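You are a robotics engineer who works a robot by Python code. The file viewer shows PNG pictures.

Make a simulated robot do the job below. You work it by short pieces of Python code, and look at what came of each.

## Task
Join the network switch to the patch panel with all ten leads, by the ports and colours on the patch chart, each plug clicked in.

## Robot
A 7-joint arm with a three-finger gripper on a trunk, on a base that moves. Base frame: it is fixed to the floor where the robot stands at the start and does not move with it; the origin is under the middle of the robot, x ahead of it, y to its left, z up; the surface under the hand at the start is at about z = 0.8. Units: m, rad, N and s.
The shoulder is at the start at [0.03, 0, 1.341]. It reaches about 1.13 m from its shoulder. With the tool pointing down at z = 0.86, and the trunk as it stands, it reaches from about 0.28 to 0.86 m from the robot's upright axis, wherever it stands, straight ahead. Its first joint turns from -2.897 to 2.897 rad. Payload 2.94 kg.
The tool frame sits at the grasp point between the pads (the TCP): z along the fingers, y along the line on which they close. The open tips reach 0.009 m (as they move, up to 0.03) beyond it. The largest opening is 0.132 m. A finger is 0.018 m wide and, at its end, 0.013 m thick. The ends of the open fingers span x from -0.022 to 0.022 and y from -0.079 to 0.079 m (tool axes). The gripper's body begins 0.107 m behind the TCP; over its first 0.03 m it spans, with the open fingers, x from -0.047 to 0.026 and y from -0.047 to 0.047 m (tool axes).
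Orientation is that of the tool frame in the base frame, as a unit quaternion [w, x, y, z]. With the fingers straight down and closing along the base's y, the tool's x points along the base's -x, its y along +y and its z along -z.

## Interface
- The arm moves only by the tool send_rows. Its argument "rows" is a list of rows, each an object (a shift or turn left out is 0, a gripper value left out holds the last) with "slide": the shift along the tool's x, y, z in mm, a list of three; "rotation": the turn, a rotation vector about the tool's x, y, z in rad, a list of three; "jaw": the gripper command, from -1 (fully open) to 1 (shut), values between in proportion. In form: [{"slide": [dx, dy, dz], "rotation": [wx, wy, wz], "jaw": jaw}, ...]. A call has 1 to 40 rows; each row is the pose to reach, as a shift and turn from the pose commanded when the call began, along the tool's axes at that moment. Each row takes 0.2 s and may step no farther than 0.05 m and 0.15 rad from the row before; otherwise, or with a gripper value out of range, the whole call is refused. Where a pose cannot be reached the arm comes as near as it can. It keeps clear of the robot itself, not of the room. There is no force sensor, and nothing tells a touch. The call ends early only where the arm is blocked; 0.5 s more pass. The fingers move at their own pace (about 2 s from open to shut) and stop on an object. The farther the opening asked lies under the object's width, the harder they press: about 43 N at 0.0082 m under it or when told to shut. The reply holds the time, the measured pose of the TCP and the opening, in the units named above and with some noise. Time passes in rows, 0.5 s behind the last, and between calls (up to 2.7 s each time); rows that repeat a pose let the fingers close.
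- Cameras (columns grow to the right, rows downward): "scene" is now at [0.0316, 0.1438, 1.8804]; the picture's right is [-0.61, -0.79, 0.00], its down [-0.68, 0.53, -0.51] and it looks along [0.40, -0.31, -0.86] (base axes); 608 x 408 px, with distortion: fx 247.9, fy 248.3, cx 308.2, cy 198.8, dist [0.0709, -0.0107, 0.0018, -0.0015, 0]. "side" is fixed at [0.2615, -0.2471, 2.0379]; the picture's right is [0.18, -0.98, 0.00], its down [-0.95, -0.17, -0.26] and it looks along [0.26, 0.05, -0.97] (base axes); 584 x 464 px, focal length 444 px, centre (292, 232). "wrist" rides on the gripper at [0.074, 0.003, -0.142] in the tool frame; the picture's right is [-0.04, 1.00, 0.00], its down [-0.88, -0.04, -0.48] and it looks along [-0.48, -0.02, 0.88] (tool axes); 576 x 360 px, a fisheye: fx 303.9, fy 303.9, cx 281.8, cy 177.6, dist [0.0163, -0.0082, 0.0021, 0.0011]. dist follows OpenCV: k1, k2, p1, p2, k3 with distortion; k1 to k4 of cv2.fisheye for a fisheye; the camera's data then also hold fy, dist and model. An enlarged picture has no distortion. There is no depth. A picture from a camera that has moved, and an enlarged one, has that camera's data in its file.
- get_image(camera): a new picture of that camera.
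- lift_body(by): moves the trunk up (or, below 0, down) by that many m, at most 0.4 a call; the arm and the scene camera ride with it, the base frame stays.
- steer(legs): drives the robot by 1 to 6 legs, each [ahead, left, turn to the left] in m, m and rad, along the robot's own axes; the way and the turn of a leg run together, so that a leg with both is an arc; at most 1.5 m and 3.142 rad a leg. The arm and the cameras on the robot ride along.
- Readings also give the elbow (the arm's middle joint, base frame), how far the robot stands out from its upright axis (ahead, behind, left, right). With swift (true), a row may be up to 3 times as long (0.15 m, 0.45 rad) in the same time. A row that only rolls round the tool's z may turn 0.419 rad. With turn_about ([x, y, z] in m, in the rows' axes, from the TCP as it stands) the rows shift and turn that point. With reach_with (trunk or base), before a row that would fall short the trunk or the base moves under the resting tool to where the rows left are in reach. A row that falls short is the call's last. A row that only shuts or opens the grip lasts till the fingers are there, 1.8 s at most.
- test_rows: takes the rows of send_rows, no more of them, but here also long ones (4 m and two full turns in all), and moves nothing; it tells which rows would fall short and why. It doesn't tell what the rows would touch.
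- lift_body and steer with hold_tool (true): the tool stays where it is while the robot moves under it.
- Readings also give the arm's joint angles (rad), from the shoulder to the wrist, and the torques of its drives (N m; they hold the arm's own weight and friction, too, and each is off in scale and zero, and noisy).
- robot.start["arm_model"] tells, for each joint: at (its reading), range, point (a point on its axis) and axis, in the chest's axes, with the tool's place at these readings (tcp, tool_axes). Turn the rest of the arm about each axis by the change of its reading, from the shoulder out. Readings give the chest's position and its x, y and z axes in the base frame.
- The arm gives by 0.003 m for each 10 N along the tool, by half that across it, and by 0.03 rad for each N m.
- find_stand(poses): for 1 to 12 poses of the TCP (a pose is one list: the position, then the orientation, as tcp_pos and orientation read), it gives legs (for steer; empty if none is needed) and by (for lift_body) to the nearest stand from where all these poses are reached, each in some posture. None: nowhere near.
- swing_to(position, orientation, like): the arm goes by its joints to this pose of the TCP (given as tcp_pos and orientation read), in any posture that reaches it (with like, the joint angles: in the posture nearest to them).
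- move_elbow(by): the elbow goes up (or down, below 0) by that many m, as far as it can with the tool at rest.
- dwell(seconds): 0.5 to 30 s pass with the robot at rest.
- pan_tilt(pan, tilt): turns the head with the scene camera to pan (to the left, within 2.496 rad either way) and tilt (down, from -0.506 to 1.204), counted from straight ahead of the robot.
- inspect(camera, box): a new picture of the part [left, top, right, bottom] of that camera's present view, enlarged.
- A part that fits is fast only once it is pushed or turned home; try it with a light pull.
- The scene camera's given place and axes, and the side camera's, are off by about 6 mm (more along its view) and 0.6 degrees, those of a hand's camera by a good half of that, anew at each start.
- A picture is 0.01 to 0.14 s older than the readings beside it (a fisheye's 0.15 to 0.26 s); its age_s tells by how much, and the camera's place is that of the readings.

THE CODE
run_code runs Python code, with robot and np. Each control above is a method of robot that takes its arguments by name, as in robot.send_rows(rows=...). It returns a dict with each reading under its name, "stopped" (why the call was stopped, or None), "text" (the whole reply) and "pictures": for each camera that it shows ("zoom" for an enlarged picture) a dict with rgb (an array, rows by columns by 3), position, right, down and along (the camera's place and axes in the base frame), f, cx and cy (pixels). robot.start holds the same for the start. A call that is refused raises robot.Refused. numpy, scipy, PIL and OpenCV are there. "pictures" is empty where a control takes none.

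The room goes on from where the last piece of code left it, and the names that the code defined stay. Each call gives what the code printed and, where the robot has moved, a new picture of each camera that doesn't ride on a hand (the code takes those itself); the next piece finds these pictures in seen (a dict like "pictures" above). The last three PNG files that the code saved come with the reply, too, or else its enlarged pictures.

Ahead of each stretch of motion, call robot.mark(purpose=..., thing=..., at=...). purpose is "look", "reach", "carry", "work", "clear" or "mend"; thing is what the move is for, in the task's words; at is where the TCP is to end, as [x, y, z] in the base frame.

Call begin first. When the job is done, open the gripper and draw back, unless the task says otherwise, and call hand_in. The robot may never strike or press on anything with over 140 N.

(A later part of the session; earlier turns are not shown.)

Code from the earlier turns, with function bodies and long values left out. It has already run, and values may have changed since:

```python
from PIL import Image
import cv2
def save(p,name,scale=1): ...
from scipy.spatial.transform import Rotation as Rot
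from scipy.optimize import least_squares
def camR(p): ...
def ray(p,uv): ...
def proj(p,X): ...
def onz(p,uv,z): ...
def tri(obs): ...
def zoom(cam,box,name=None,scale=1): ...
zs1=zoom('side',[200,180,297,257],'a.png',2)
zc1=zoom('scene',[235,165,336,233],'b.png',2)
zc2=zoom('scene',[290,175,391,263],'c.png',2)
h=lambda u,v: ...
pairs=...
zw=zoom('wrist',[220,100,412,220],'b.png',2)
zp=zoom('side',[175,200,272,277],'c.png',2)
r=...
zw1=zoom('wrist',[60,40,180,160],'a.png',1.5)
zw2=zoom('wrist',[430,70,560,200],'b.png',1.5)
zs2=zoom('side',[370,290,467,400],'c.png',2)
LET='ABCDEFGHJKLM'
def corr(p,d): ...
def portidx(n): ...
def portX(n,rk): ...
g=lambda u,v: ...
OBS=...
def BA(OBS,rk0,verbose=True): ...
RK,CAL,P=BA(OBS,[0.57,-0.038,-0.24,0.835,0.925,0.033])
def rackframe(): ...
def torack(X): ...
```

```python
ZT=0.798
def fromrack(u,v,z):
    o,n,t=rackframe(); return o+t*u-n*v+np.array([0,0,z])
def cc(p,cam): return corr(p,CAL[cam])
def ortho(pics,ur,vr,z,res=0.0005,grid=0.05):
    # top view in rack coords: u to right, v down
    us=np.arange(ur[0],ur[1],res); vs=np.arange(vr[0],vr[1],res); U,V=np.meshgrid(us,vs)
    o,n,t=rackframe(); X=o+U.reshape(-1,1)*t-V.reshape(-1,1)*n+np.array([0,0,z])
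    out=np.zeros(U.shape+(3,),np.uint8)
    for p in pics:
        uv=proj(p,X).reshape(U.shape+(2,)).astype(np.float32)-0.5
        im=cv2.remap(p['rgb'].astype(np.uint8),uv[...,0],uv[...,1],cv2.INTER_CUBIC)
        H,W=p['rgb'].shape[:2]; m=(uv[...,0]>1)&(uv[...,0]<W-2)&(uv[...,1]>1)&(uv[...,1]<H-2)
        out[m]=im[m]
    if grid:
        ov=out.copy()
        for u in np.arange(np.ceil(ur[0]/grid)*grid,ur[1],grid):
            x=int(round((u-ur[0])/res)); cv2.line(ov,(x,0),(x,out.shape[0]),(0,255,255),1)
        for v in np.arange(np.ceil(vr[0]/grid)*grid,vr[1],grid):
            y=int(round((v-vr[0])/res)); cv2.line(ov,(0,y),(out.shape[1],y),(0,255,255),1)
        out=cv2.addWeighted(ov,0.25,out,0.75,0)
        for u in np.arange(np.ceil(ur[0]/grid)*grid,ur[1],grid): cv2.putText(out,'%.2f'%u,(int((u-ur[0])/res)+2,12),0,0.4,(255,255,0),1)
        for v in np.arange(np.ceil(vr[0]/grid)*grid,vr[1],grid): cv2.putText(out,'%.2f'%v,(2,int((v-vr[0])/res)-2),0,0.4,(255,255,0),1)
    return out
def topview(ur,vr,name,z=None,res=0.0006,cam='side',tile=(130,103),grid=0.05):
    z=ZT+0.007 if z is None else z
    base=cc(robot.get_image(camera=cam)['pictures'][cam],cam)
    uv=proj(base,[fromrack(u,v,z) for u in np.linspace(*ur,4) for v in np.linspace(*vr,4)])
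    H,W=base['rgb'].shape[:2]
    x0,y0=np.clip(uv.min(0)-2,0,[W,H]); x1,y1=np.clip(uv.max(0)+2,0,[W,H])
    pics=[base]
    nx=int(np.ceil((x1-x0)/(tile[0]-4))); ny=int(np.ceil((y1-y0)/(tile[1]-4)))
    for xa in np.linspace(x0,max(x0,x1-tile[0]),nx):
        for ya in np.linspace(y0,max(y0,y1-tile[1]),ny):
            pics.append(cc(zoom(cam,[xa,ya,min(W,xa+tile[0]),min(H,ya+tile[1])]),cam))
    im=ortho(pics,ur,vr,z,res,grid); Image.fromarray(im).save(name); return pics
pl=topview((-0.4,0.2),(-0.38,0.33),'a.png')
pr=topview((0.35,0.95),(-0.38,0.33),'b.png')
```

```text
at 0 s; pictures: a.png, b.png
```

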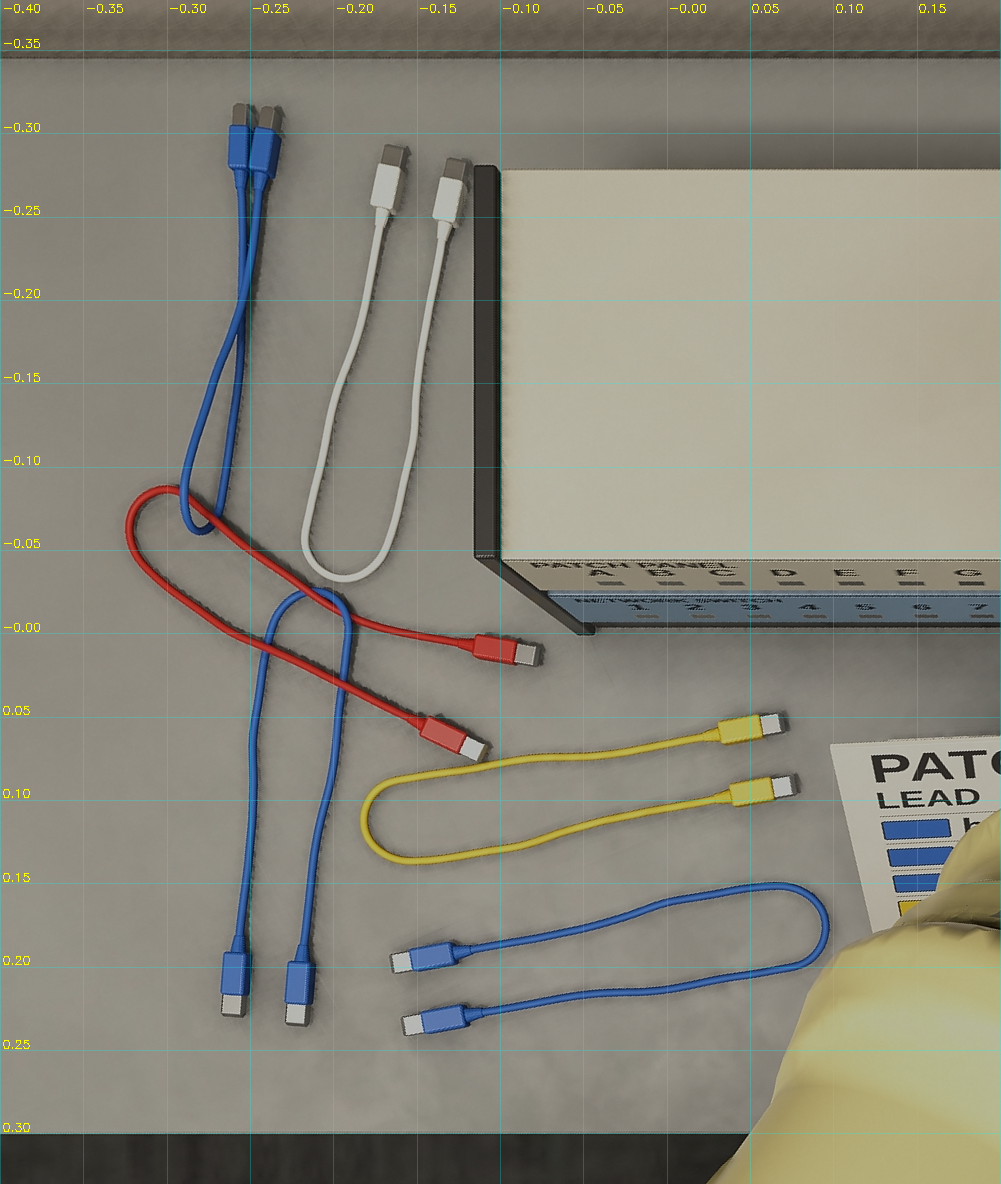

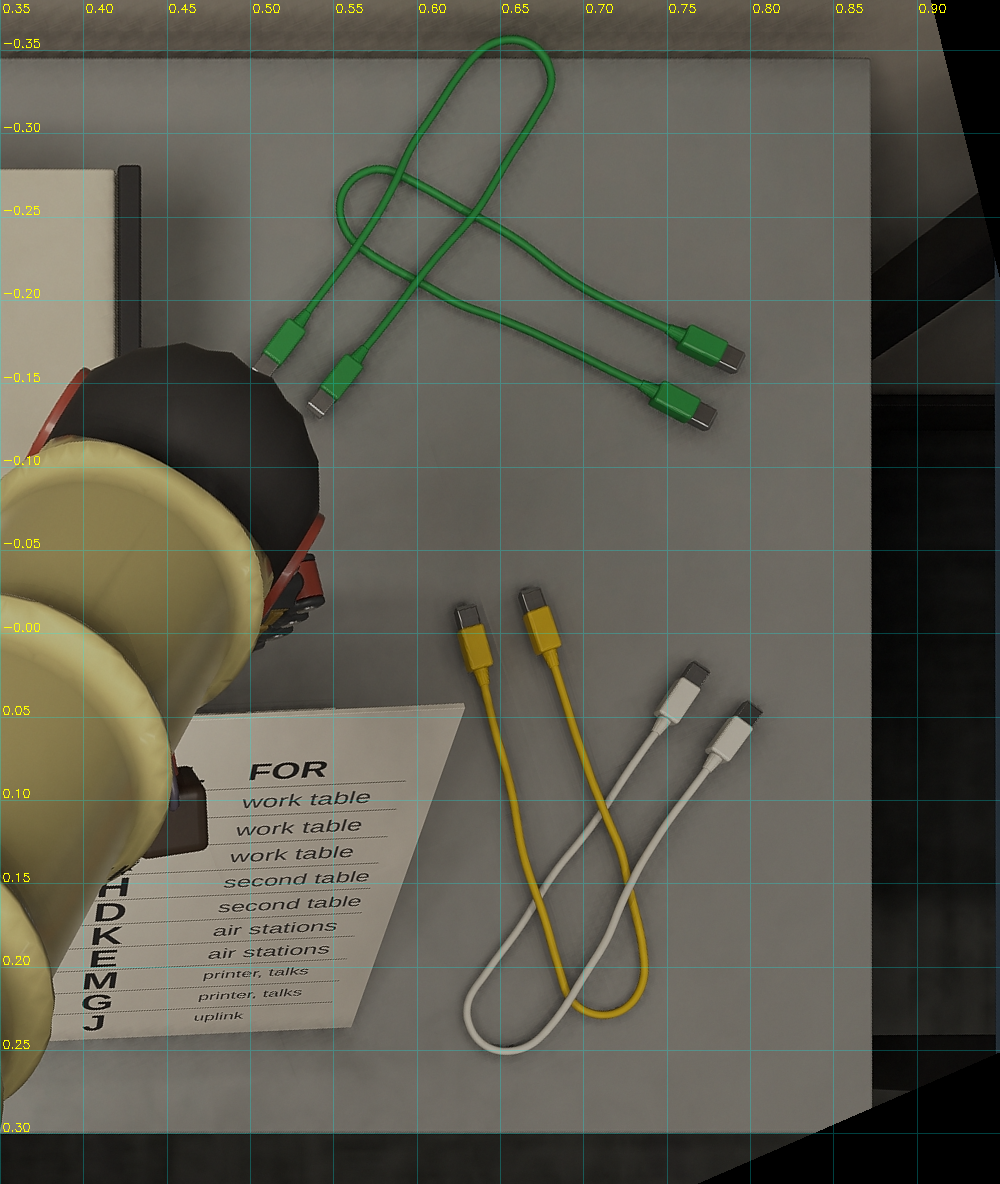

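```python
from scipy.spatial.transform import Slerp
R0=np.diag([-1.,1,-1])
def Rt(psi,th=0,roll=0): return Rot.from_euler('z',psi).as_matrix()@Rot.from_euler('x',roll).as_matrix()@Rot.from_euler('y',-th).as_matrix()@R0
def q2R(q): return Rot.from_quat([q[1],q[2],q[3],q[0]]).as_matrix()
def R2q(R): q=Rot.from_matrix(R).as_quat(); return [q[3],q[0],q[1],q[2]]
def R2e(R):
    a=Rot.from_matrix(R@R0).as_euler('ZXY'); return np.array([a[0],-a[2],a[1]]) # psi, tilt, roll
def jawof(w): return float(np.clip(1-w/0.066,-1,1))
ST={'p':np.array(robot.start['tcp_pos']),'R':q2R(robot.start['orientation']),'e':None,'jaw':-1.0,'r':robot.start}
ST['e']=R2e(ST['R']); LOG=[]
def meas(): r=ST['r']; return np.array(r['tcp_pos']),q2R(r['orientation'])
def report(r):
    p,R=meas()
    print('t',r['t'],'stop',r['stopped'],'rack',torack(p),'e',R2e(R),'w',r['grip_width'],'| meas-cmd(u,v,z) mm',np.round((torack(p)-torack(ST['p']))*1e3,1),'rot',np.round(Rot.from_matrix(R@ST['R'].T).as_rotvec(),4),'j',r['joint angles'],'trunk',r['trunk travel left (down, up)'])
def mkrows(S,jaws):
    rows=[]
    for s,j in zip(S,jaws):
        R=Rt(*s[3:6]); rows.append({'slide':[float(x) for x in ST['R'].T@(s[:3]-ST['p'])*1e3],'rotation':[float(x) for x in Rot.from_matrix(ST['R'].T@R).as_rotvec()],'jaw':float(j)})
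    return rows
def plan(wps,v=0.2,w=0.65,rad=0.03,ramp=0.5):
    # wps: list of [x,y,z,psi,tilt,roll]; rounded corners, eased ends
    W=np.array([np.r_[ST['p'],ST['e']]]+[np.r_[a,np.zeros(6-len(a))] for a in wps])
    d=np.diff(W,axis=0); T=np.maximum(np.maximum(np.linalg.norm(d[:,:3],axis=1)/v,np.linalg.norm(d[:,3:],axis=1)/w),1e-4)
    c=np.r_[0,np.cumsum(T)]; pts=[W[0]]
    for i in range(1,len(W)-1):
        a=min(rad/v,T[i-1]*0.5); b=min(rad/v,T[i]*0.5)
        A=W[i]-d[i-1]*a/T[i-1]; B=W[i]+d[i]*b/T[i]
        for s in np.linspace(0,1,9): pts.append((1-s)**2*A+2*s*(1-s)*W[i]+s*s*B)
    pts.append(W[-1]); W=np.array(pts); d=np.diff(W,axis=0)
    T=np.maximum(np.maximum(np.linalg.norm(d[:,:3],axis=1)/v,np.linalg.norm(d[:,3:],axis=1)/w),1e-7); c=np.r_[0,np.cumsum(T)]
    L=c[-1]; ra=min(ramp,max(L,0.2)); n=max(1,int(np.ceil((L+ra)/0.2))); tt=np.linspace(0,n*0.2,400)
    sp=np.minimum(1,np.minimum(tt,tt[-1]-tt)/ra+1e-6); s=np.r_[0,np.cumsum((sp[1:]+sp[:-1])/2)]; s*=L/s[-1]
    sk=np.interp(np.arange(1,n+1)*0.2,tt,s)
    return np.array([[np.interp(x,c,W[:,k]) for k in range(6)] for x in sk])
def runS(S,jaws,quiet=False,**kw):
    i=0
    while i<len(S):
        k=min(40,len(S)-i)
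        while k>1 and np.abs(S[i:i+k,3]-ST['e'][0]).max()>3.0: k-=1
        rows=mkrows(S[i:i+k],jaws[i:i+k]); r=robot.send_rows(rows=rows,**kw); ST['r']=r
        s=S[i+k-1]; ST['p']=s[:3].copy(); ST['e']=s[3:6].copy(); ST['R']=Rt(*s[3:6]); ST['jaw']=float(jaws[i+k-1]); i+=k
        LOG.append((ST['p'].copy(),ST['R'].copy(),{a:b for a,b in r.items() if a!='pictures'}))
        if r['stopped']:
            print('STOPPED',r['text']); report(r); resync(); raise RuntimeError('stopped')
    if not quiet: report(r)
    return r
def resync():
    p,R=meas(); e=R2e(R); e[0]+=2*np.pi*np.round((ST['e'][0]-e[0])/(2*np.pi)); ST['p']=p; ST['R']=R; ST['e']=e
def go(wps,width=None,jaw=None,jat=0,quiet=False,kw={},**pk):
    S=plan(wps,**pk); j=ST['jaw'] if width is None and jaw is None else (jaw if jaw is not None else jawof(width))
    jaws=[ST['jaw'] if i<jat else j for i in range(len(S))]; jaws[-1]=j
    return runS(S,jaws,quiet,**kw)
def test(wps,**pk):
    S=plan(wps,**pk); idx=np.unique(np.linspace(0,len(S)-1,min(len(S),30)).astype(int))
    r=robot.test_rows(rows=mkrows(S[idx],[ST['jaw']]*len(idx))); print(r['text'])
def W(u,v,z,psi,th=0,roll=0): return np.r_[fromrack(u,v,z),psi,th,roll]
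def wrist():
    return robot.get_image(camera='wrist')['pictures']['wrist']
tgt=W(0.07,0.055,1.12,0.35,0.05)
test([W(0.2,0.06,1.16,0.2,0.03),tgt])
robot.mark(purpose='reach',thing='blue lead',at=[float(x) for x in fromrack(-0.13,0.192,0.83)])
r=go([W(0.2,0.06,1.16,0.2,0.03),tgt],width=0.028)
print(r['text']); print(r['pictures'].keys())
w1=wrist(); save(w1,'w.png',2)
```

```text
every row is in reach
t 3.2 stop None rack [0.0686 0.057  1.1203] e [ 0.35    0.0503 -0.0028] w 0.0275 | meas-cmd(u,v,z) mm [-1.4  2.   0.3] rot [-0.0025 -0.0012 -0.    ] j [0.206, 0.038, 0.654, 1.855, 0.047, 0.546, -0.593] trunk [-0.404, 0.136]
t: 3.2
tcp_pos: [0.4873, -0.0874, 1.1203]
orientation: [0.025, -0.174, 0.984, 0.003]
grip_width: 0.0275
joint angles: [0.206, 0.038, 0.654, 1.855, 0.047, 0.546, -0.593]
joint torques: [-0.39, -13.04, -26.3, -11.02, 0.02, -0.08, -0.19]
elbow: [0.207, -0.0357, 1.712]
joints allow a turn about the tool's z of: [3.491, -2.269]
trunk travel left (down, up): [-0.404, 0.136]
robot x, y, heading: [-0.003, 0.0022, -0.001]
stands out: [0.535, 0.27, 0.27, 0.27]
chest position: [0.005, 0.0005, 1.3393]
chest axes: [[1.0, 0.0, -0.0036], [0.0, 1.0, -0.0002], [0.0036, 0.0002, 1.0]]
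head pan, tilt: [-0.658, 1.033]
dict_keys([])
at 3 s; pictures: scene, side, w.png
```

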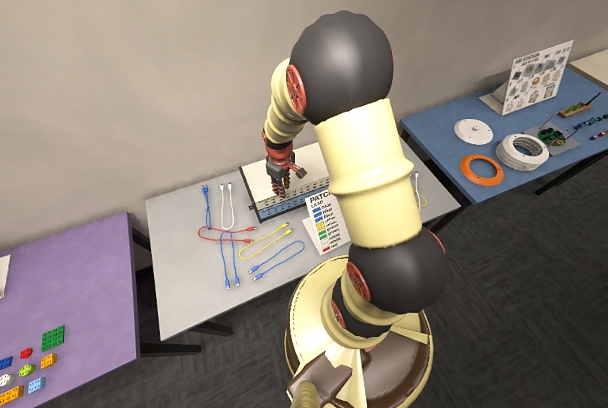

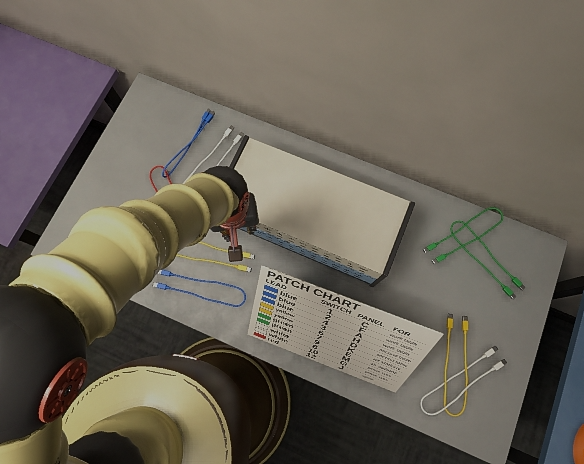

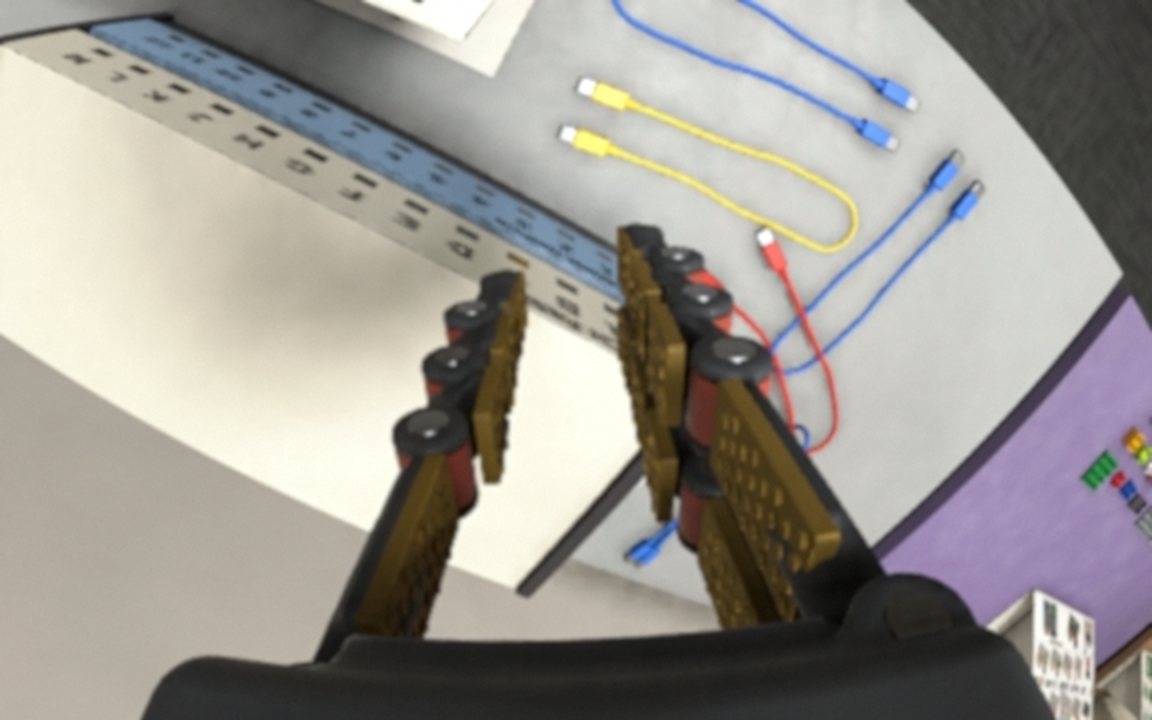

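```python
zch=zoom('side',[245,262,450,395],'a.png',2)
zh=zoom('scene',[240,135,330,205],'b.png',2)
zh2=zoom('side',[190,180,287,270],'c.png',2)
```

```text
at 3 s; pictures: a.png, b.png, c.png
```

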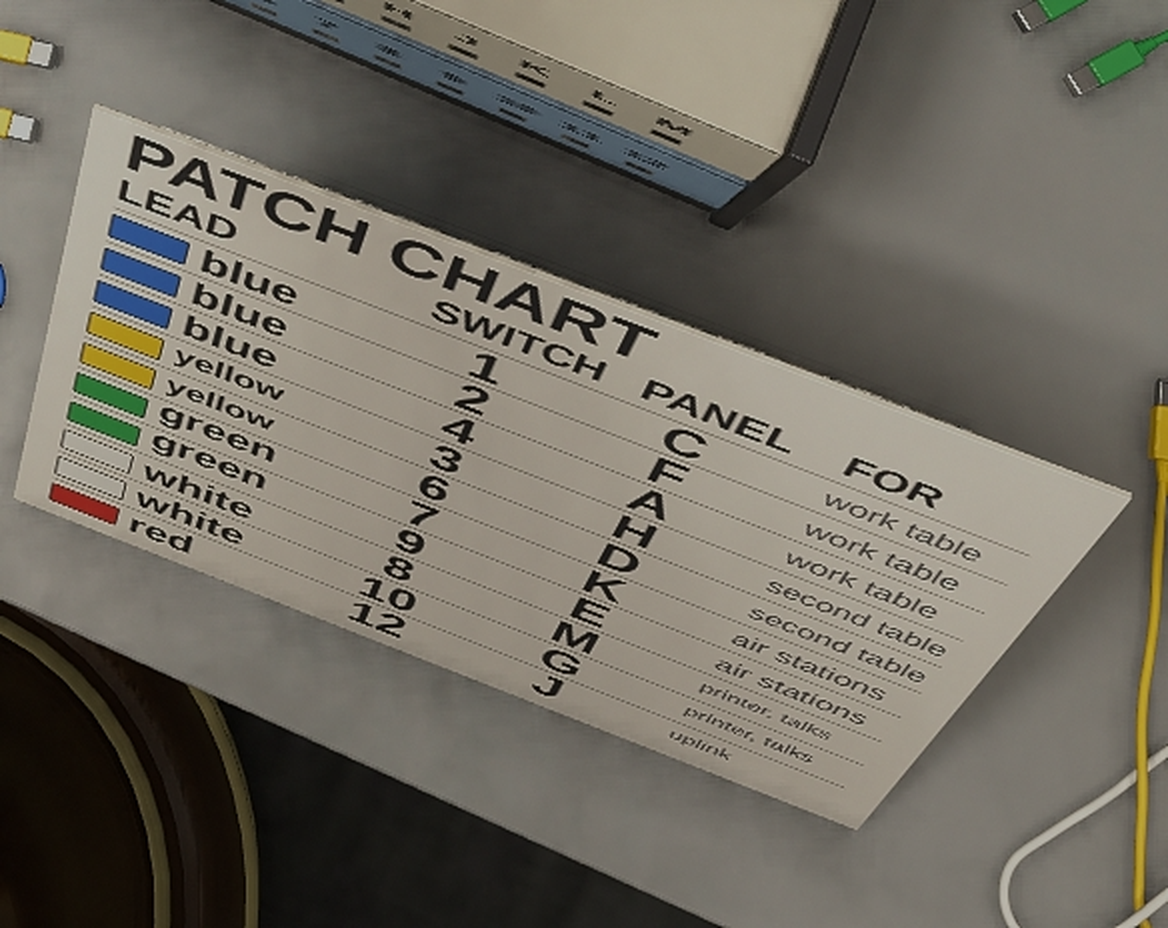

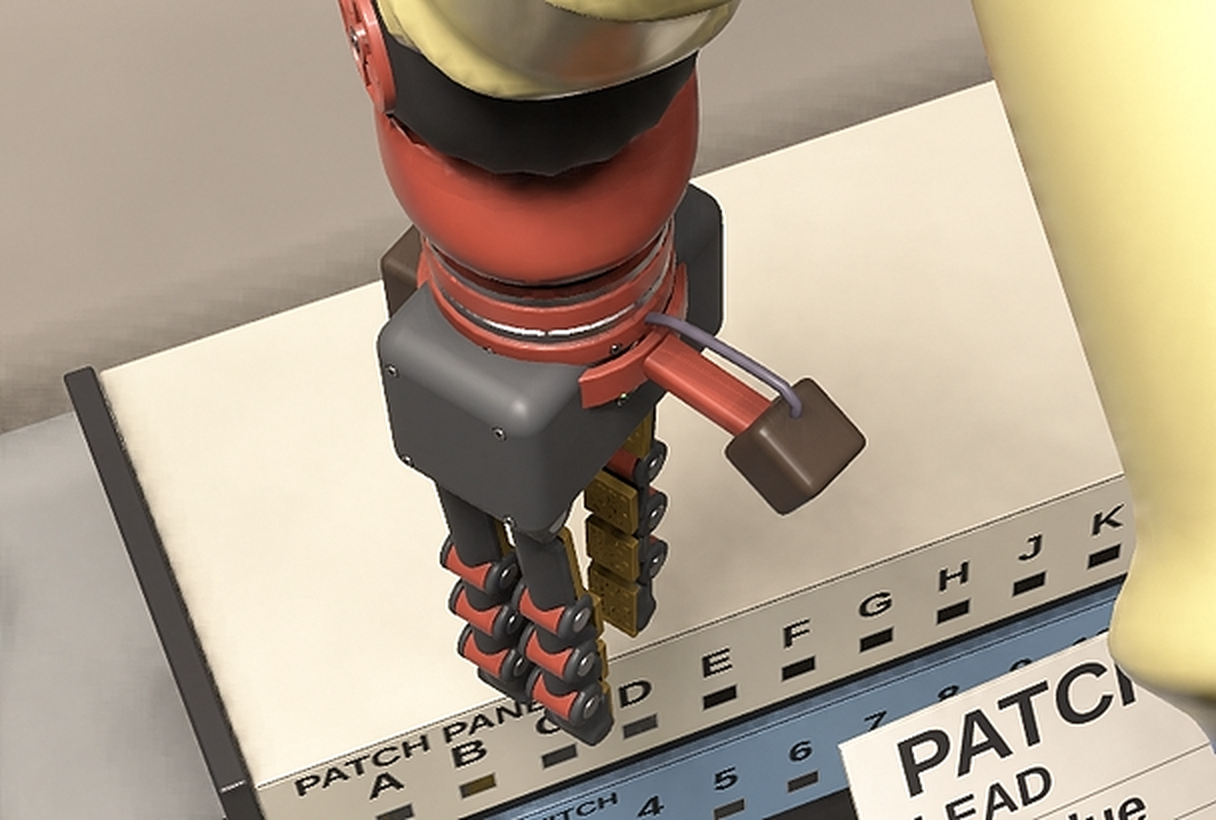

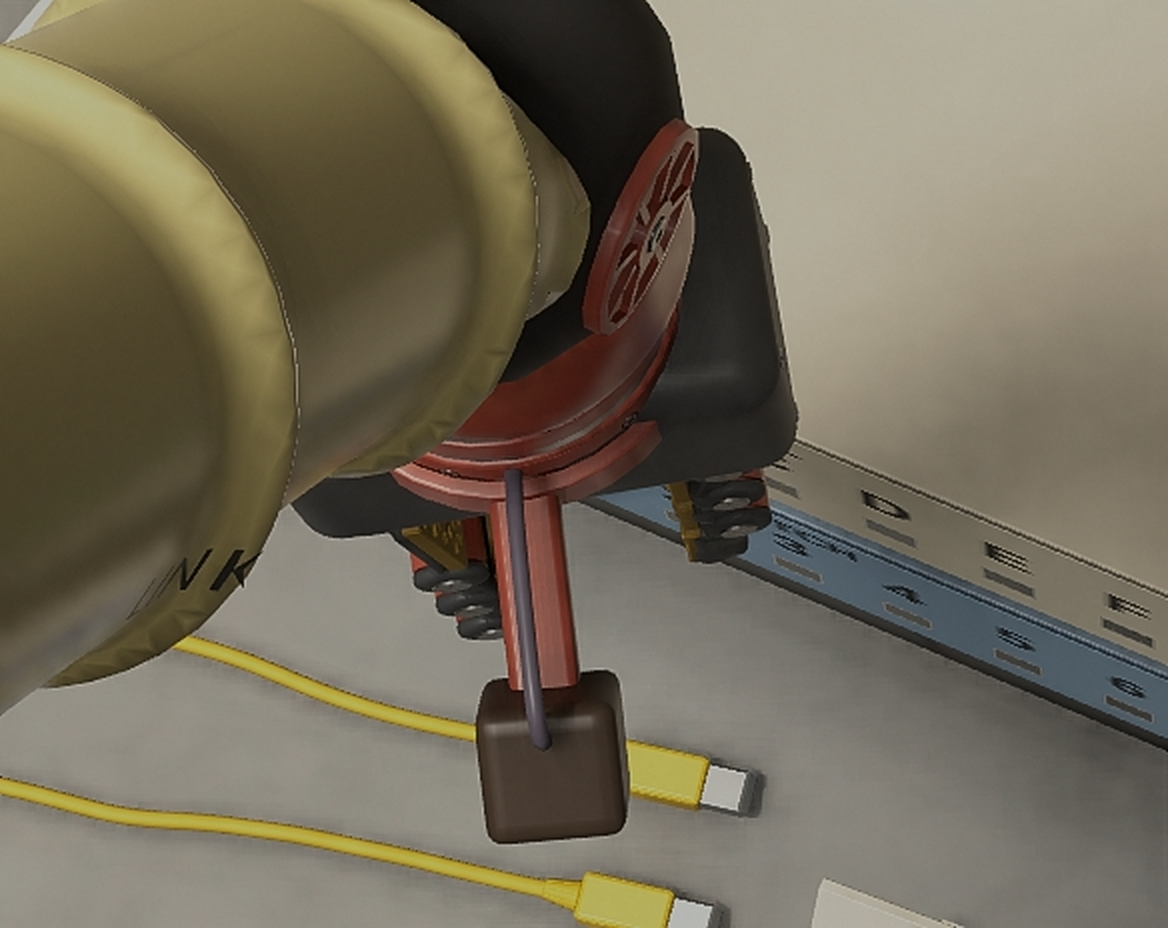

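```python
CHART=[('blue','1','C'),('blue','2','F'),('blue','4','A'),('yellow','3','H'),('yellow','6','D'),('green','7','K'),('green','9','E'),('white','8','M'),('white','10','G'),('red','12','J')]
def warp(p,O,ex,ey,xr,yr,res):
    xs=np.arange(xr[0],xr[1],res)+res/2; ys=np.arange(yr[0],yr[1],res)+res/2; U,V=np.meshgrid(xs,ys)
    X=O+U.reshape(-1,1)*ex+V.reshape(-1,1)*ey
    uv=proj(p,X).reshape(U.shape+(2,)).astype(np.float32)-0.5
    im=cv2.remap(p['rgb'].astype(np.uint8),uv[...,0],uv[...,1],cv2.INTER_CUBIC)
    H,Wd=p['rgb'].shape[:2]; m=(uv[...,0]>1)&(uv[...,0]<Wd-2)&(uv[...,1]>1)&(uv[...,1]<H-2); im[~m]=0
    return im,m
def zoomat(cam,base,X,half):
    uv=proj(cc(base,cam),X); c=(uv.min(0)+uv.max(0))/2; H,Wd=base['rgb'].shape[:2]
    x0=np.clip(c[0]-half,0,Wd-2*half); y0=np.clip(c[1]-half,0,H-2*half)
    return zoom(cam,[x0,y0,x0+2*half,y0+2*half])
o,n,t=rackframe(); EZ=np.array([0,0,1.])
zs_w1=[zoomat('wrist',w1,[portX(a,RK),portX(b,RK)],50) for a,b in(('B','3'),('E','6'),('H','9'),('L','12'))]
ims=[warp(cc(z,'wrist'),o,t,-EZ,(-0.03,0.39),(-0.98,-0.84),0.0003) for z in zs_w1]
out=np.zeros_like(ims[0][0])
for im,m in ims: out[m]=im[m]
for nme in list(LET)+[str(i) for i in range(1,13)]:
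    q=torack(portX(nme,RK)); cv2.circle(out,(int((q[0]+0.03)/0.0003),int((0.98-q[2])/0.0003)),2,(255,0,0),-1)
Image.fromarray(out).save('a.png')
save(zs_w1[1],'b.png',1.5)
zf=zoom('wrist',[220,100,380,270],'c.png',2)
```

```text
at 3 s; pictures: a.png, b.png, c.png
```

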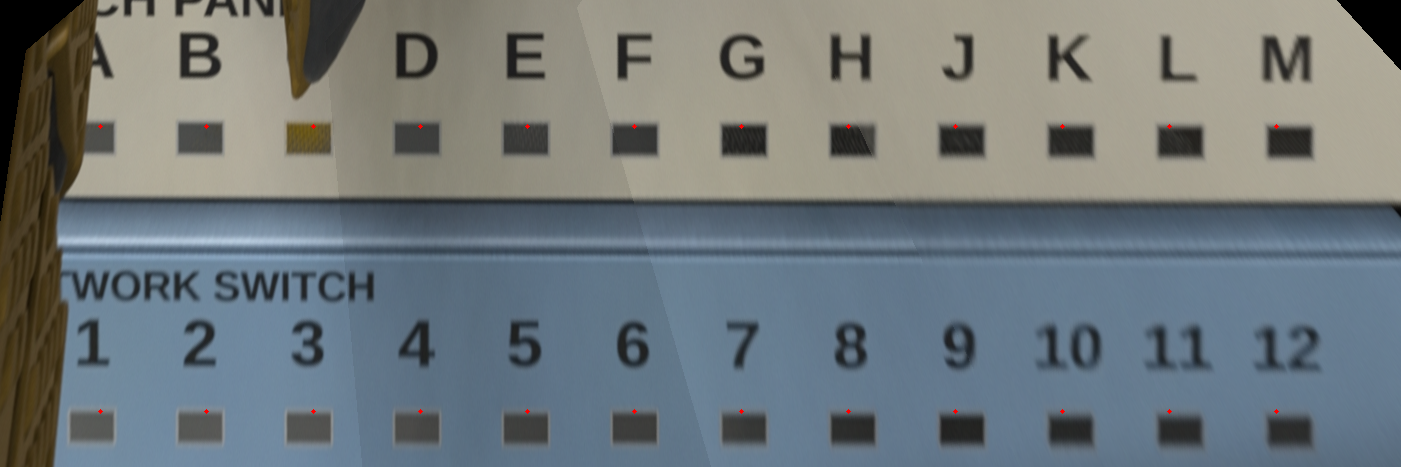

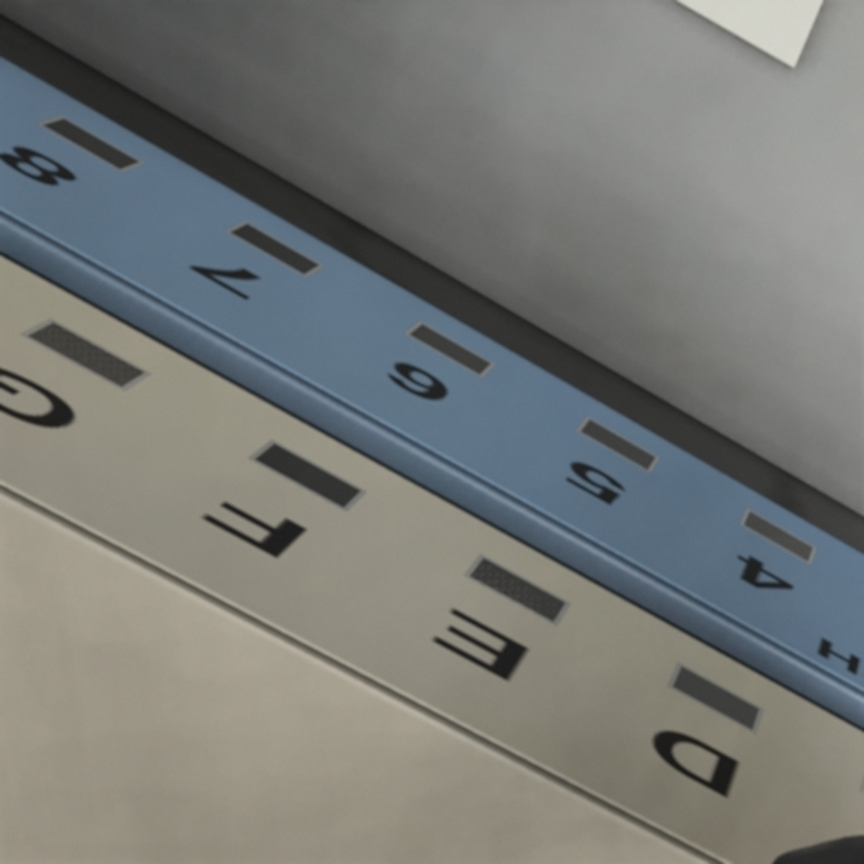

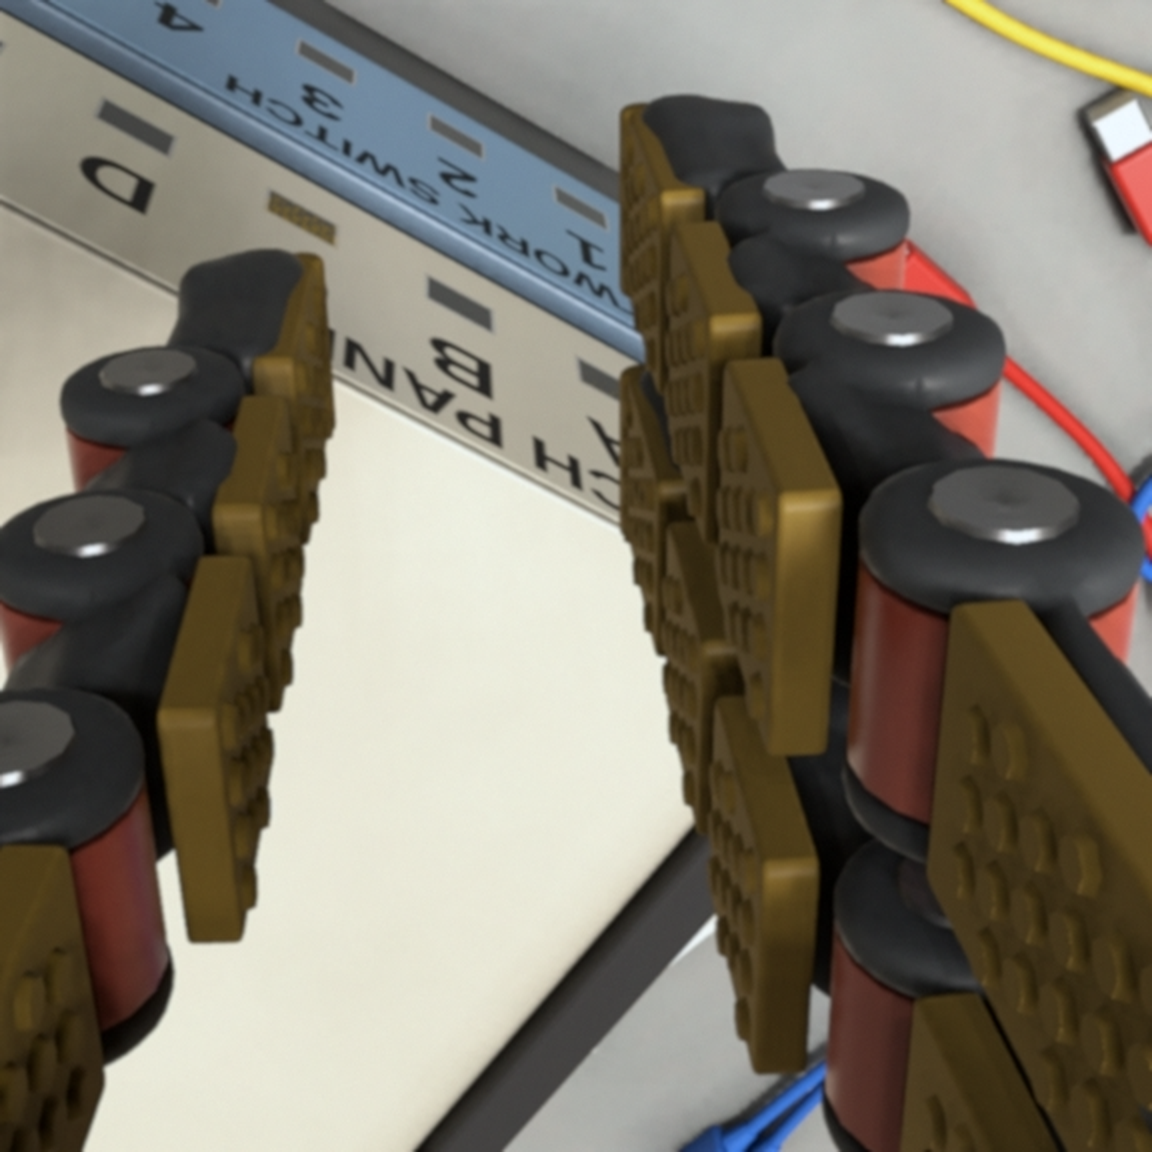

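```python
PORTS=list(LET)+[str(i) for i in range(1,13)]
def findports(p,cam,names=PORTS,off=(0,0),pc=None,tol=0.007):
    o,n,t=rackframe(); pc=cc(p,cam) if pc is None else pc; out={}; res=0.0002
    for nme in names:
        X=portX(nme,RK)+t*off[0]-EZ*off[1]
        im,m=warp(pc,X,t,-EZ,(-0.014,0.014),(-0.011,0.011),res)
        if not m.all(): continue
        f=cv2.GaussianBlur(im.astype(np.float32),(0,0),1.0)
        bg=np.median(np.concatenate([f[:,:8].reshape(-1,3),f[:,-8:].reshape(-1,3)]),0)
        d=np.linalg.norm(f-bg,axis=2); mid=np.median(d[45:65,55:85])
        if mid<25: continue
        mask=(d>0.5*mid).astype(np.uint8)
        nl,lab,st,ce=cv2.connectedComponentsWithStats(mask); l=lab[55,70]
        if l==0: continue
        x,y,w_,h_,a=st[l]
        if x==0 or y==0 or x+w_>=140 or y+h_>=110: continue
        if not(0.0115<w_*res<0.0165 and 0.0075<h_*res<0.0135 and a>0.78*w_*h_): continue
        c=(ce[l]+0.5)*res-[0.014,0.011]
        out[nme]=proj(pc,X+t*c[0]-EZ*c[1])[0]
    return out
VIEWS={} # id -> wrist reading
OB=[]   # cam,pic,name,uv,sigma,view id
def addports(p,cam,vid,sig=0.7,**k):
    f=findports(p,cam,**k)
    for nme,uv in f.items(): OB.append((cam,p,nme,uv,sig,vid))
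    return list(f)
print(addports(zw,'wrist','w0'),addports(zs1,'side','s'),addports(zc1,'scene','c0'))
for z in zs_w1: print(addports(z,'wrist','w1',off=(0,0.004)))
for c,p,nme,uv,s in OBS:
    if nme not in PORTS: OB.append((c,p,nme,np.array(uv),s*1.5,{'wrist':'w0','side':'s','scene':'c0'}[c]))
z=zoom('side',[290,230,400,300]); print(addports(z,'side','s'))
VD={}
def BA2(verbose=True,vs=(0.0005,0.0015)):
    global RK,CAL,P,VD
    free=sorted({o[2] for o in OB if o[2] not in PORTS}); vids=sorted({o[5] for o in OB if o[0]!='side'})
    X0=[P[f] if f in P else tri([(cc(o[1],o[0]),o[3]) for o in OB if o[2]==f])[0] for f in free]
    x0=np.r_[RK,CAL['wrist'],CAL['side'],CAL['scene'],np.ravel([VD.get(v,np.zeros(6)) for v in vids]),np.ravel(X0)]; k=24+6*len(vids)
    groups={}
    for ob in OB: groups.setdefault(id(ob[1]),[]).append(ob)
    def un(x): return x[:6],{'wrist':x[6:12],'side':x[12:18],'scene':x[18:24]},dict(zip(vids,x[24:k].reshape(-1,6))),dict(zip(free,x[k:].reshape(-1,3)))
    def res(x):
        rk,cal,vd,P=un(x); r=[]
        for gr in groups.values():
            cam,p,_,_,_,vid=gr[0]
            X=[P[o[2]] if o[2] in P else portX(o[2],rk) for o in gr]
            r.append(((proj(corr(p,cal[cam]+vd.get(vid,0)),X)-np.array([o[3] for o in gr]))/np.array([o[4] for o in gr])[:,None]).ravel())
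        r.append(cal['wrist']/np.r_[[.002]*3,[.004]*3])
        for c in('side','scene'): r.append(cal[c]/np.r_[.004,.004,.008,[.007]*3])
        for v in vids: r.append(vd[v]/np.r_[[vs[0]]*3,[vs[1]]*3])
        return np.concatenate(r)
    s=least_squares(res,x0,x_scale=0.01,loss='soft_l1',f_scale=2); RK,CAL,VD,P=un(s.x)
    sd=np.sqrt(np.diag(np.linalg.inv(s.jac.T@s.jac)))
    if verbose:
        print('rms',np.sqrt(np.mean(s.fun**2)),'rk',RK,'%.5f'%RK[5],'sd',sd[:6]); print('wrist',CAL['wrist'],'sd',sd[6:12]); print('side',CAL['side'],'scene',CAL['scene'])
        for v in vids: print(v,VD[v])
        for k_,v in P.items(): print(k_,torack(v))
BA2()
```

```text
['G', 'H', 'J', 'K', 'L', 'M', '6', '7', '8', '9', '10', '11', '12'] ['A', 'B', 'C', 'D', 'E', 'F', '2', '3', '4', '5', '6'] ['A', 'B', 'C', 'D', 'E', 'F', 'G', 'H', 'J', 'K', '1', '2', '3', '4', '5', '6']
['B', 'C', '1', '2', '3', '4']
['D', 'E', 'F', '4', '5', '6', '7']
['G', 'H', 'J', '8', '9', '10', '11']
['J', 'K', 'L', 'M', '11', '12']
['G', 'H', 'J', 'K', 'L', 'M', '7', '8', '9', '10', '11', '12']
rms 0.33008045614796416 rk [ 0.5564 -0.0336 -0.2322  0.8583  0.9435  0.032 ] 0.03203 sd [0.0022 0.0022 0.0028 0.0029 0.0026 0.0001]
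wrist [-0.0024 -0.0006 -0.0006  0.0006 -0.0056 -0.0003] sd [0.002  0.0017 0.002  0.0014 0.0019 0.0025]
side [-0.0061  0.0012 -0.004   0.0041  0.0027 -0.0013] scene [ 0.0014  0.0012  0.0077 -0.0023  0.0036  0.0094]
c0 [ 0.      0.      0.     -0.0001  0.0002  0.0004]
w0 [ 0.0001  0.     -0.0005  0.0001 -0.0009 -0.0006]
w1 [-0.0003 -0.0001  0.0005 -0.      0.0002  0.0006]
cTL [0.1337 0.1045 1.0633]
cTR [0.5534 0.0852 1.0624]
r1 [-0.1234  0.0661  0.8051]
r2 [-0.0892  0.0121  0.8118]
topcorner [-0.0429 -0.0016  0.9928]
y1 [ 0.6705 -0.0144  0.8061]
y2 [ 0.6318 -0.0047  0.8039]
yl1 [0.0571 0.0556 0.8111]
at 3 s; pictures: 060_zoom.png
```

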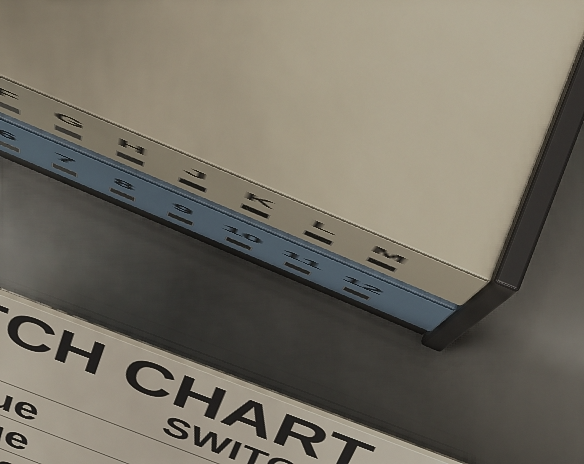

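```python
def totool(p,pose=None,vd=0):
    # picture with calibrated camera expressed in the tool frame
    tp,tR=meas() if pose is None else pose
    q=corr(p,CAL['wrist']); q['position']=tR.T@(q['position']-tp)
    for k in('right','down','along'): q[k]=tR.T@q[k]
    return q
def onplane(p,uv,ax,val):
    o,d=ray(p,uv); return o+d*(val-o[ax])/d[ax]
zt=totool(zf); print(zt['position'],zt['along'],zt['right'])
for nm,uv,x in[('thumb near',(322,256),.009),('thumb far',(335,438),-.009),('f1 near',(621,107),.022),('f2 near',(621,372),-.004),('f2 far',(622,530),-.022),('knuckle3 out',(908,212),.022),('knuckle2 out',(1003,350),.022),('knuckle1 out',(1145,530),.022),('tip out',(765,108),.021),('th knuckle',(62,400),.009),('th tip out',(183,272),.008),('pad3 back',(668,192),.022)]:
    print(nm,onplane(zt,h(*uv),0,x))
# wire model on the scene and side pictures
def boxlines(x,y,z):
    c=np.array([[a,b,d] for a in x for b in y for d in z]); return [(c[i],c[j]) for i in range(8) for j in range(i) if bin(i^j).count('1')==1]
def draw(p,lines,name,scale=2,col=(0,255,0)):
    im=np.array(Image.fromarray(p['rgb'].astype(np.uint8)).resize((p['rgb'].shape[1]*scale,p['rgb'].shape[0]*scale),Image.LANCZOS))
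    for a,b in lines:
        uv=proj(p,np.linspace(a,b,6))*scale-0.5; cv2.polylines(im,[np.round(uv*16).astype(np.int32)],False,col,1,cv2.LINE_AA,4)
    Image.fromarray(im).save(name)
tp,tR=meas()
L=boxlines((-.026,.026),(-.047,.047),(-.107,-.16))+boxlines((-.047,-.026),(-.02,.02),(-.107,-.155))+boxlines((.004,.022),(.0138,.027),(0.03,-.04))
Lw=[(tp+tR@a,tp+tR@b) for a,b in L]
draw(cc(zh,'scene'),Lw,'a.png')
cam1=cc(zh,'scene');cam2=cc(zh2,'side')
for nm,a,b in [('cam top-right',(805,381),(618,674)),('cam out-right',(865,440),(622,826)),('cam out-left',(812,492),(492,838))]:
    X,e=tri([(cam1,h(*a)),(cam2,h(*b))]); print(nm,tR.T@(X-tp),e)
```

```text
[ 0.0739  0.0025 -0.1427] [-0.4766 -0.0157  0.879 ] [-0.0435  0.999  -0.0058]
thumb near [ 0.009  -0.0112  0.0309]
thumb far [-0.009  -0.0111  0.0284]
f1 near [0.022  0.0172 0.0313]
f2 near [-0.004   0.0171  0.0302]
f2 far [-0.022   0.0172  0.0309]
knuckle3 out [0.022  0.0367 0.0002]
knuckle2 out [ 0.022   0.0372 -0.0266]
knuckle1 out [ 0.022   0.0385 -0.0512]
tip out [0.021  0.0306 0.0323]
th knuckle [ 0.009  -0.0308  0.0004]
th tip out [ 0.008  -0.0245  0.0309]
pad3 back [0.022  0.019  0.0073]
cam top-right [ 0.0706 -0.0083 -0.1608] [0.001903203545474378, 0.0019032035454742324]
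cam out-right [ 0.094  -0.0042 -0.157 ] [9.830432402213985e-05, 9.830432402227426e-05]
cam out-left [ 0.0924  0.0178 -0.1587] [0.00021553400745577948, 0.00021553400745588996]
at 3 s; pictures: a.png
```

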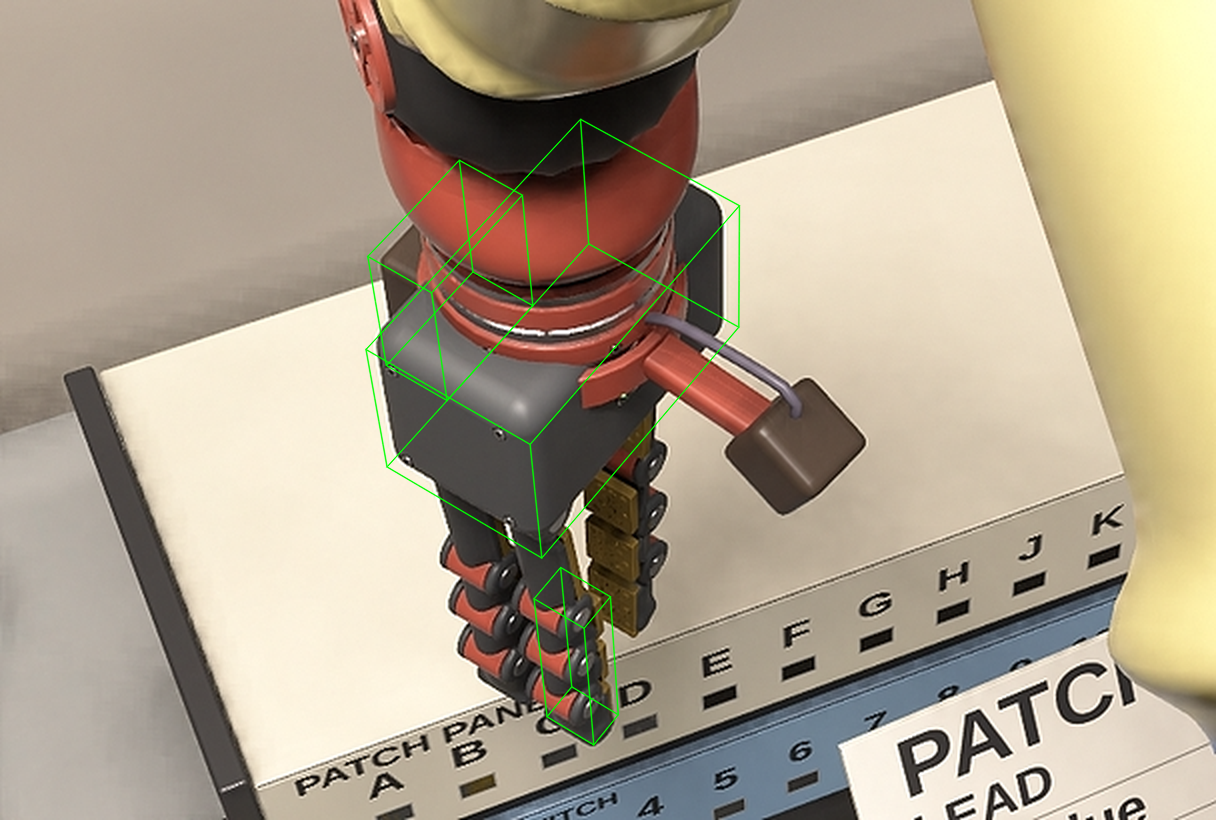

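```python
POSE1=meas()
TOOLC=[(zf,POSE1)]
def toolres(cal):
    p,(tp,tR)=TOOLC[0]
    q=corr(p,cal); q['position']=tR.T@(q['position']-tp)
    for k in('right','down','along'): q[k]=tR.T@q[k]
    a=onplane(q,h(322,256),0,.009); b=onplane(q,h(621,107),0,.022); c=onplane(q,h(621,372),0,-.004); d=onplane(q,h(622,530),0,-.022); e=onplane(q,h(335,438),0,-.009)
    return np.array([(a[1]+e[1]+b[1]+c[1])/4/0.0003,(b[1]-d[1])/0.0005,((a[2]+b[2]+c[2]+d[2]+e[2])/5-0.030)/0.001])
import inspect as _i
def BA2(verbose=True,vs=(0.0005,0.0015)):
    global RK,CAL,P,VD
    free=sorted({o[2] for o in OB if o[2] not in PORTS}); vids=sorted({o[5] for o in OB if o[0]!='side'})
    X0=[P[f] if f in P else tri([(cc(o[1],o[0]),o[3]) for o in OB if o[2]==f])[0] for f in free]
    x0=np.r_[RK,CAL['wrist'],CAL['side'],CAL['scene'],np.ravel([VD.get(v,np.zeros(6)) for v in vids]),np.ravel(X0)]; k=24+6*len(vids)
    groups={}
    for ob in OB: groups.setdefault(id(ob[1]),[]).append(ob)
    def un(x): return x[:6],{'wrist':x[6:12],'side':x[12:18],'scene':x[18:24]},dict(zip(vids,x[24:k].reshape(-1,6))),dict(zip(free,x[k:].reshape(-1,3)))
    def res(x):
        rk,cal,vd,P=un(x); r=[]
        for gr in groups.values():
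            cam,p,_,_,_,vid=gr[0]
            X=[P[o[2]] if o[2] in P else portX(o[2],rk) for o in gr]
            r.append(((proj(corr(p,cal[cam]+vd.get(vid,0)),X)-np.array([o[3] for o in gr]))/np.array([o[4] for o in gr])[:,None]).ravel())
        r.append(cal['wrist']/np.r_[[.002]*3,[.004]*3]); r.append(toolres(cal['wrist']))
        for c in('side','scene'): r.append(cal[c]/np.r_[.004,.004,.008,[.007]*3])
        for v in vids: r.append(vd[v]/np.r_[[vs[0]]*3,[vs[1]]*3])
        return np.concatenate(r)
    s=least_squares(res,x0,x_scale=0.01,loss='soft_l1',f_scale=2); RK,CAL,VD,P=un(s.x)
    sd=np.sqrt(np.diag(np.linalg.inv(s.jac.T@s.jac)))
    if verbose:
        print('rms',np.sqrt(np.mean(s.fun**2)),'rk',RK,'%.5f'%RK[5],'sd',sd[:6]); print('wrist',CAL['wrist'],'sd',sd[6:12],toolres(CAL['wrist'])); print('side',CAL['side'],'scene',CAL['scene'])
        for v in vids: print(v,VD[v])
        if verbose>1:
            for k_,v in P.items(): print(k_,torack(v))
BA2(2)
r=go([W(0.02,0.09,1.07,0.5,0.07),W(-0.02,0.12,1.0,0.7,0.1)])
w2=wrist(); save(w2,'w.png',2)
```

```text
rms 0.34617084350899724 rk [ 0.5578 -0.0362 -0.2338  0.8575  0.9428  0.0321] 0.03209 sd [0.0013 0.0009 0.0024 0.0027 0.0025 0.0001]
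wrist [-0.0052 -0.0004 -0.0004  0.0008 -0.0047 -0.0016] sd [0.0004 0.0005 0.0019 0.0014 0.0017 0.0023] [0.1587 0.0174 0.0093]
side [-0.0039  0.0009 -0.0053  0.004   0.002  -0.0029] scene [ 0.0019  0.0003  0.0076 -0.003   0.0026  0.0079]
c0 [ 0.      0.      0.     -0.0001  0.0001  0.0003]
w0 [ 0.0001  0.0001 -0.0005  0.0003 -0.001  -0.0007]
w1 [-0.0002 -0.0001  0.0005 -0.0002  0.0002  0.0005]
cTL [0.1339 0.1048 1.0627]
cTR [0.5543 0.0854 1.0619]
r1 [-0.1236  0.0662  0.8041]
r2 [-0.0894  0.0121  0.8109]
topcorner [-0.043  -0.0016  0.9921]
y1 [ 0.6718 -0.0145  0.8051]
y2 [ 0.633  -0.0047  0.8028]
yl1 [0.0572 0.0556 0.8102]
t 5.0 stop None rack [-0.0228  0.1224  0.9996] e [ 0.6966  0.0993 -0.002 ] w 0.0275 | meas-cmd(u,v,z) mm [-2.8  2.4 -0.4] rot [-0.002  -0.0007 -0.0034] j [0.012, 0.094, 0.89, 1.862, 0.304, 0.225, -1.002] trunk [-0.404, 0.136]
at 5 s; pictures: scene, side, w.png
```

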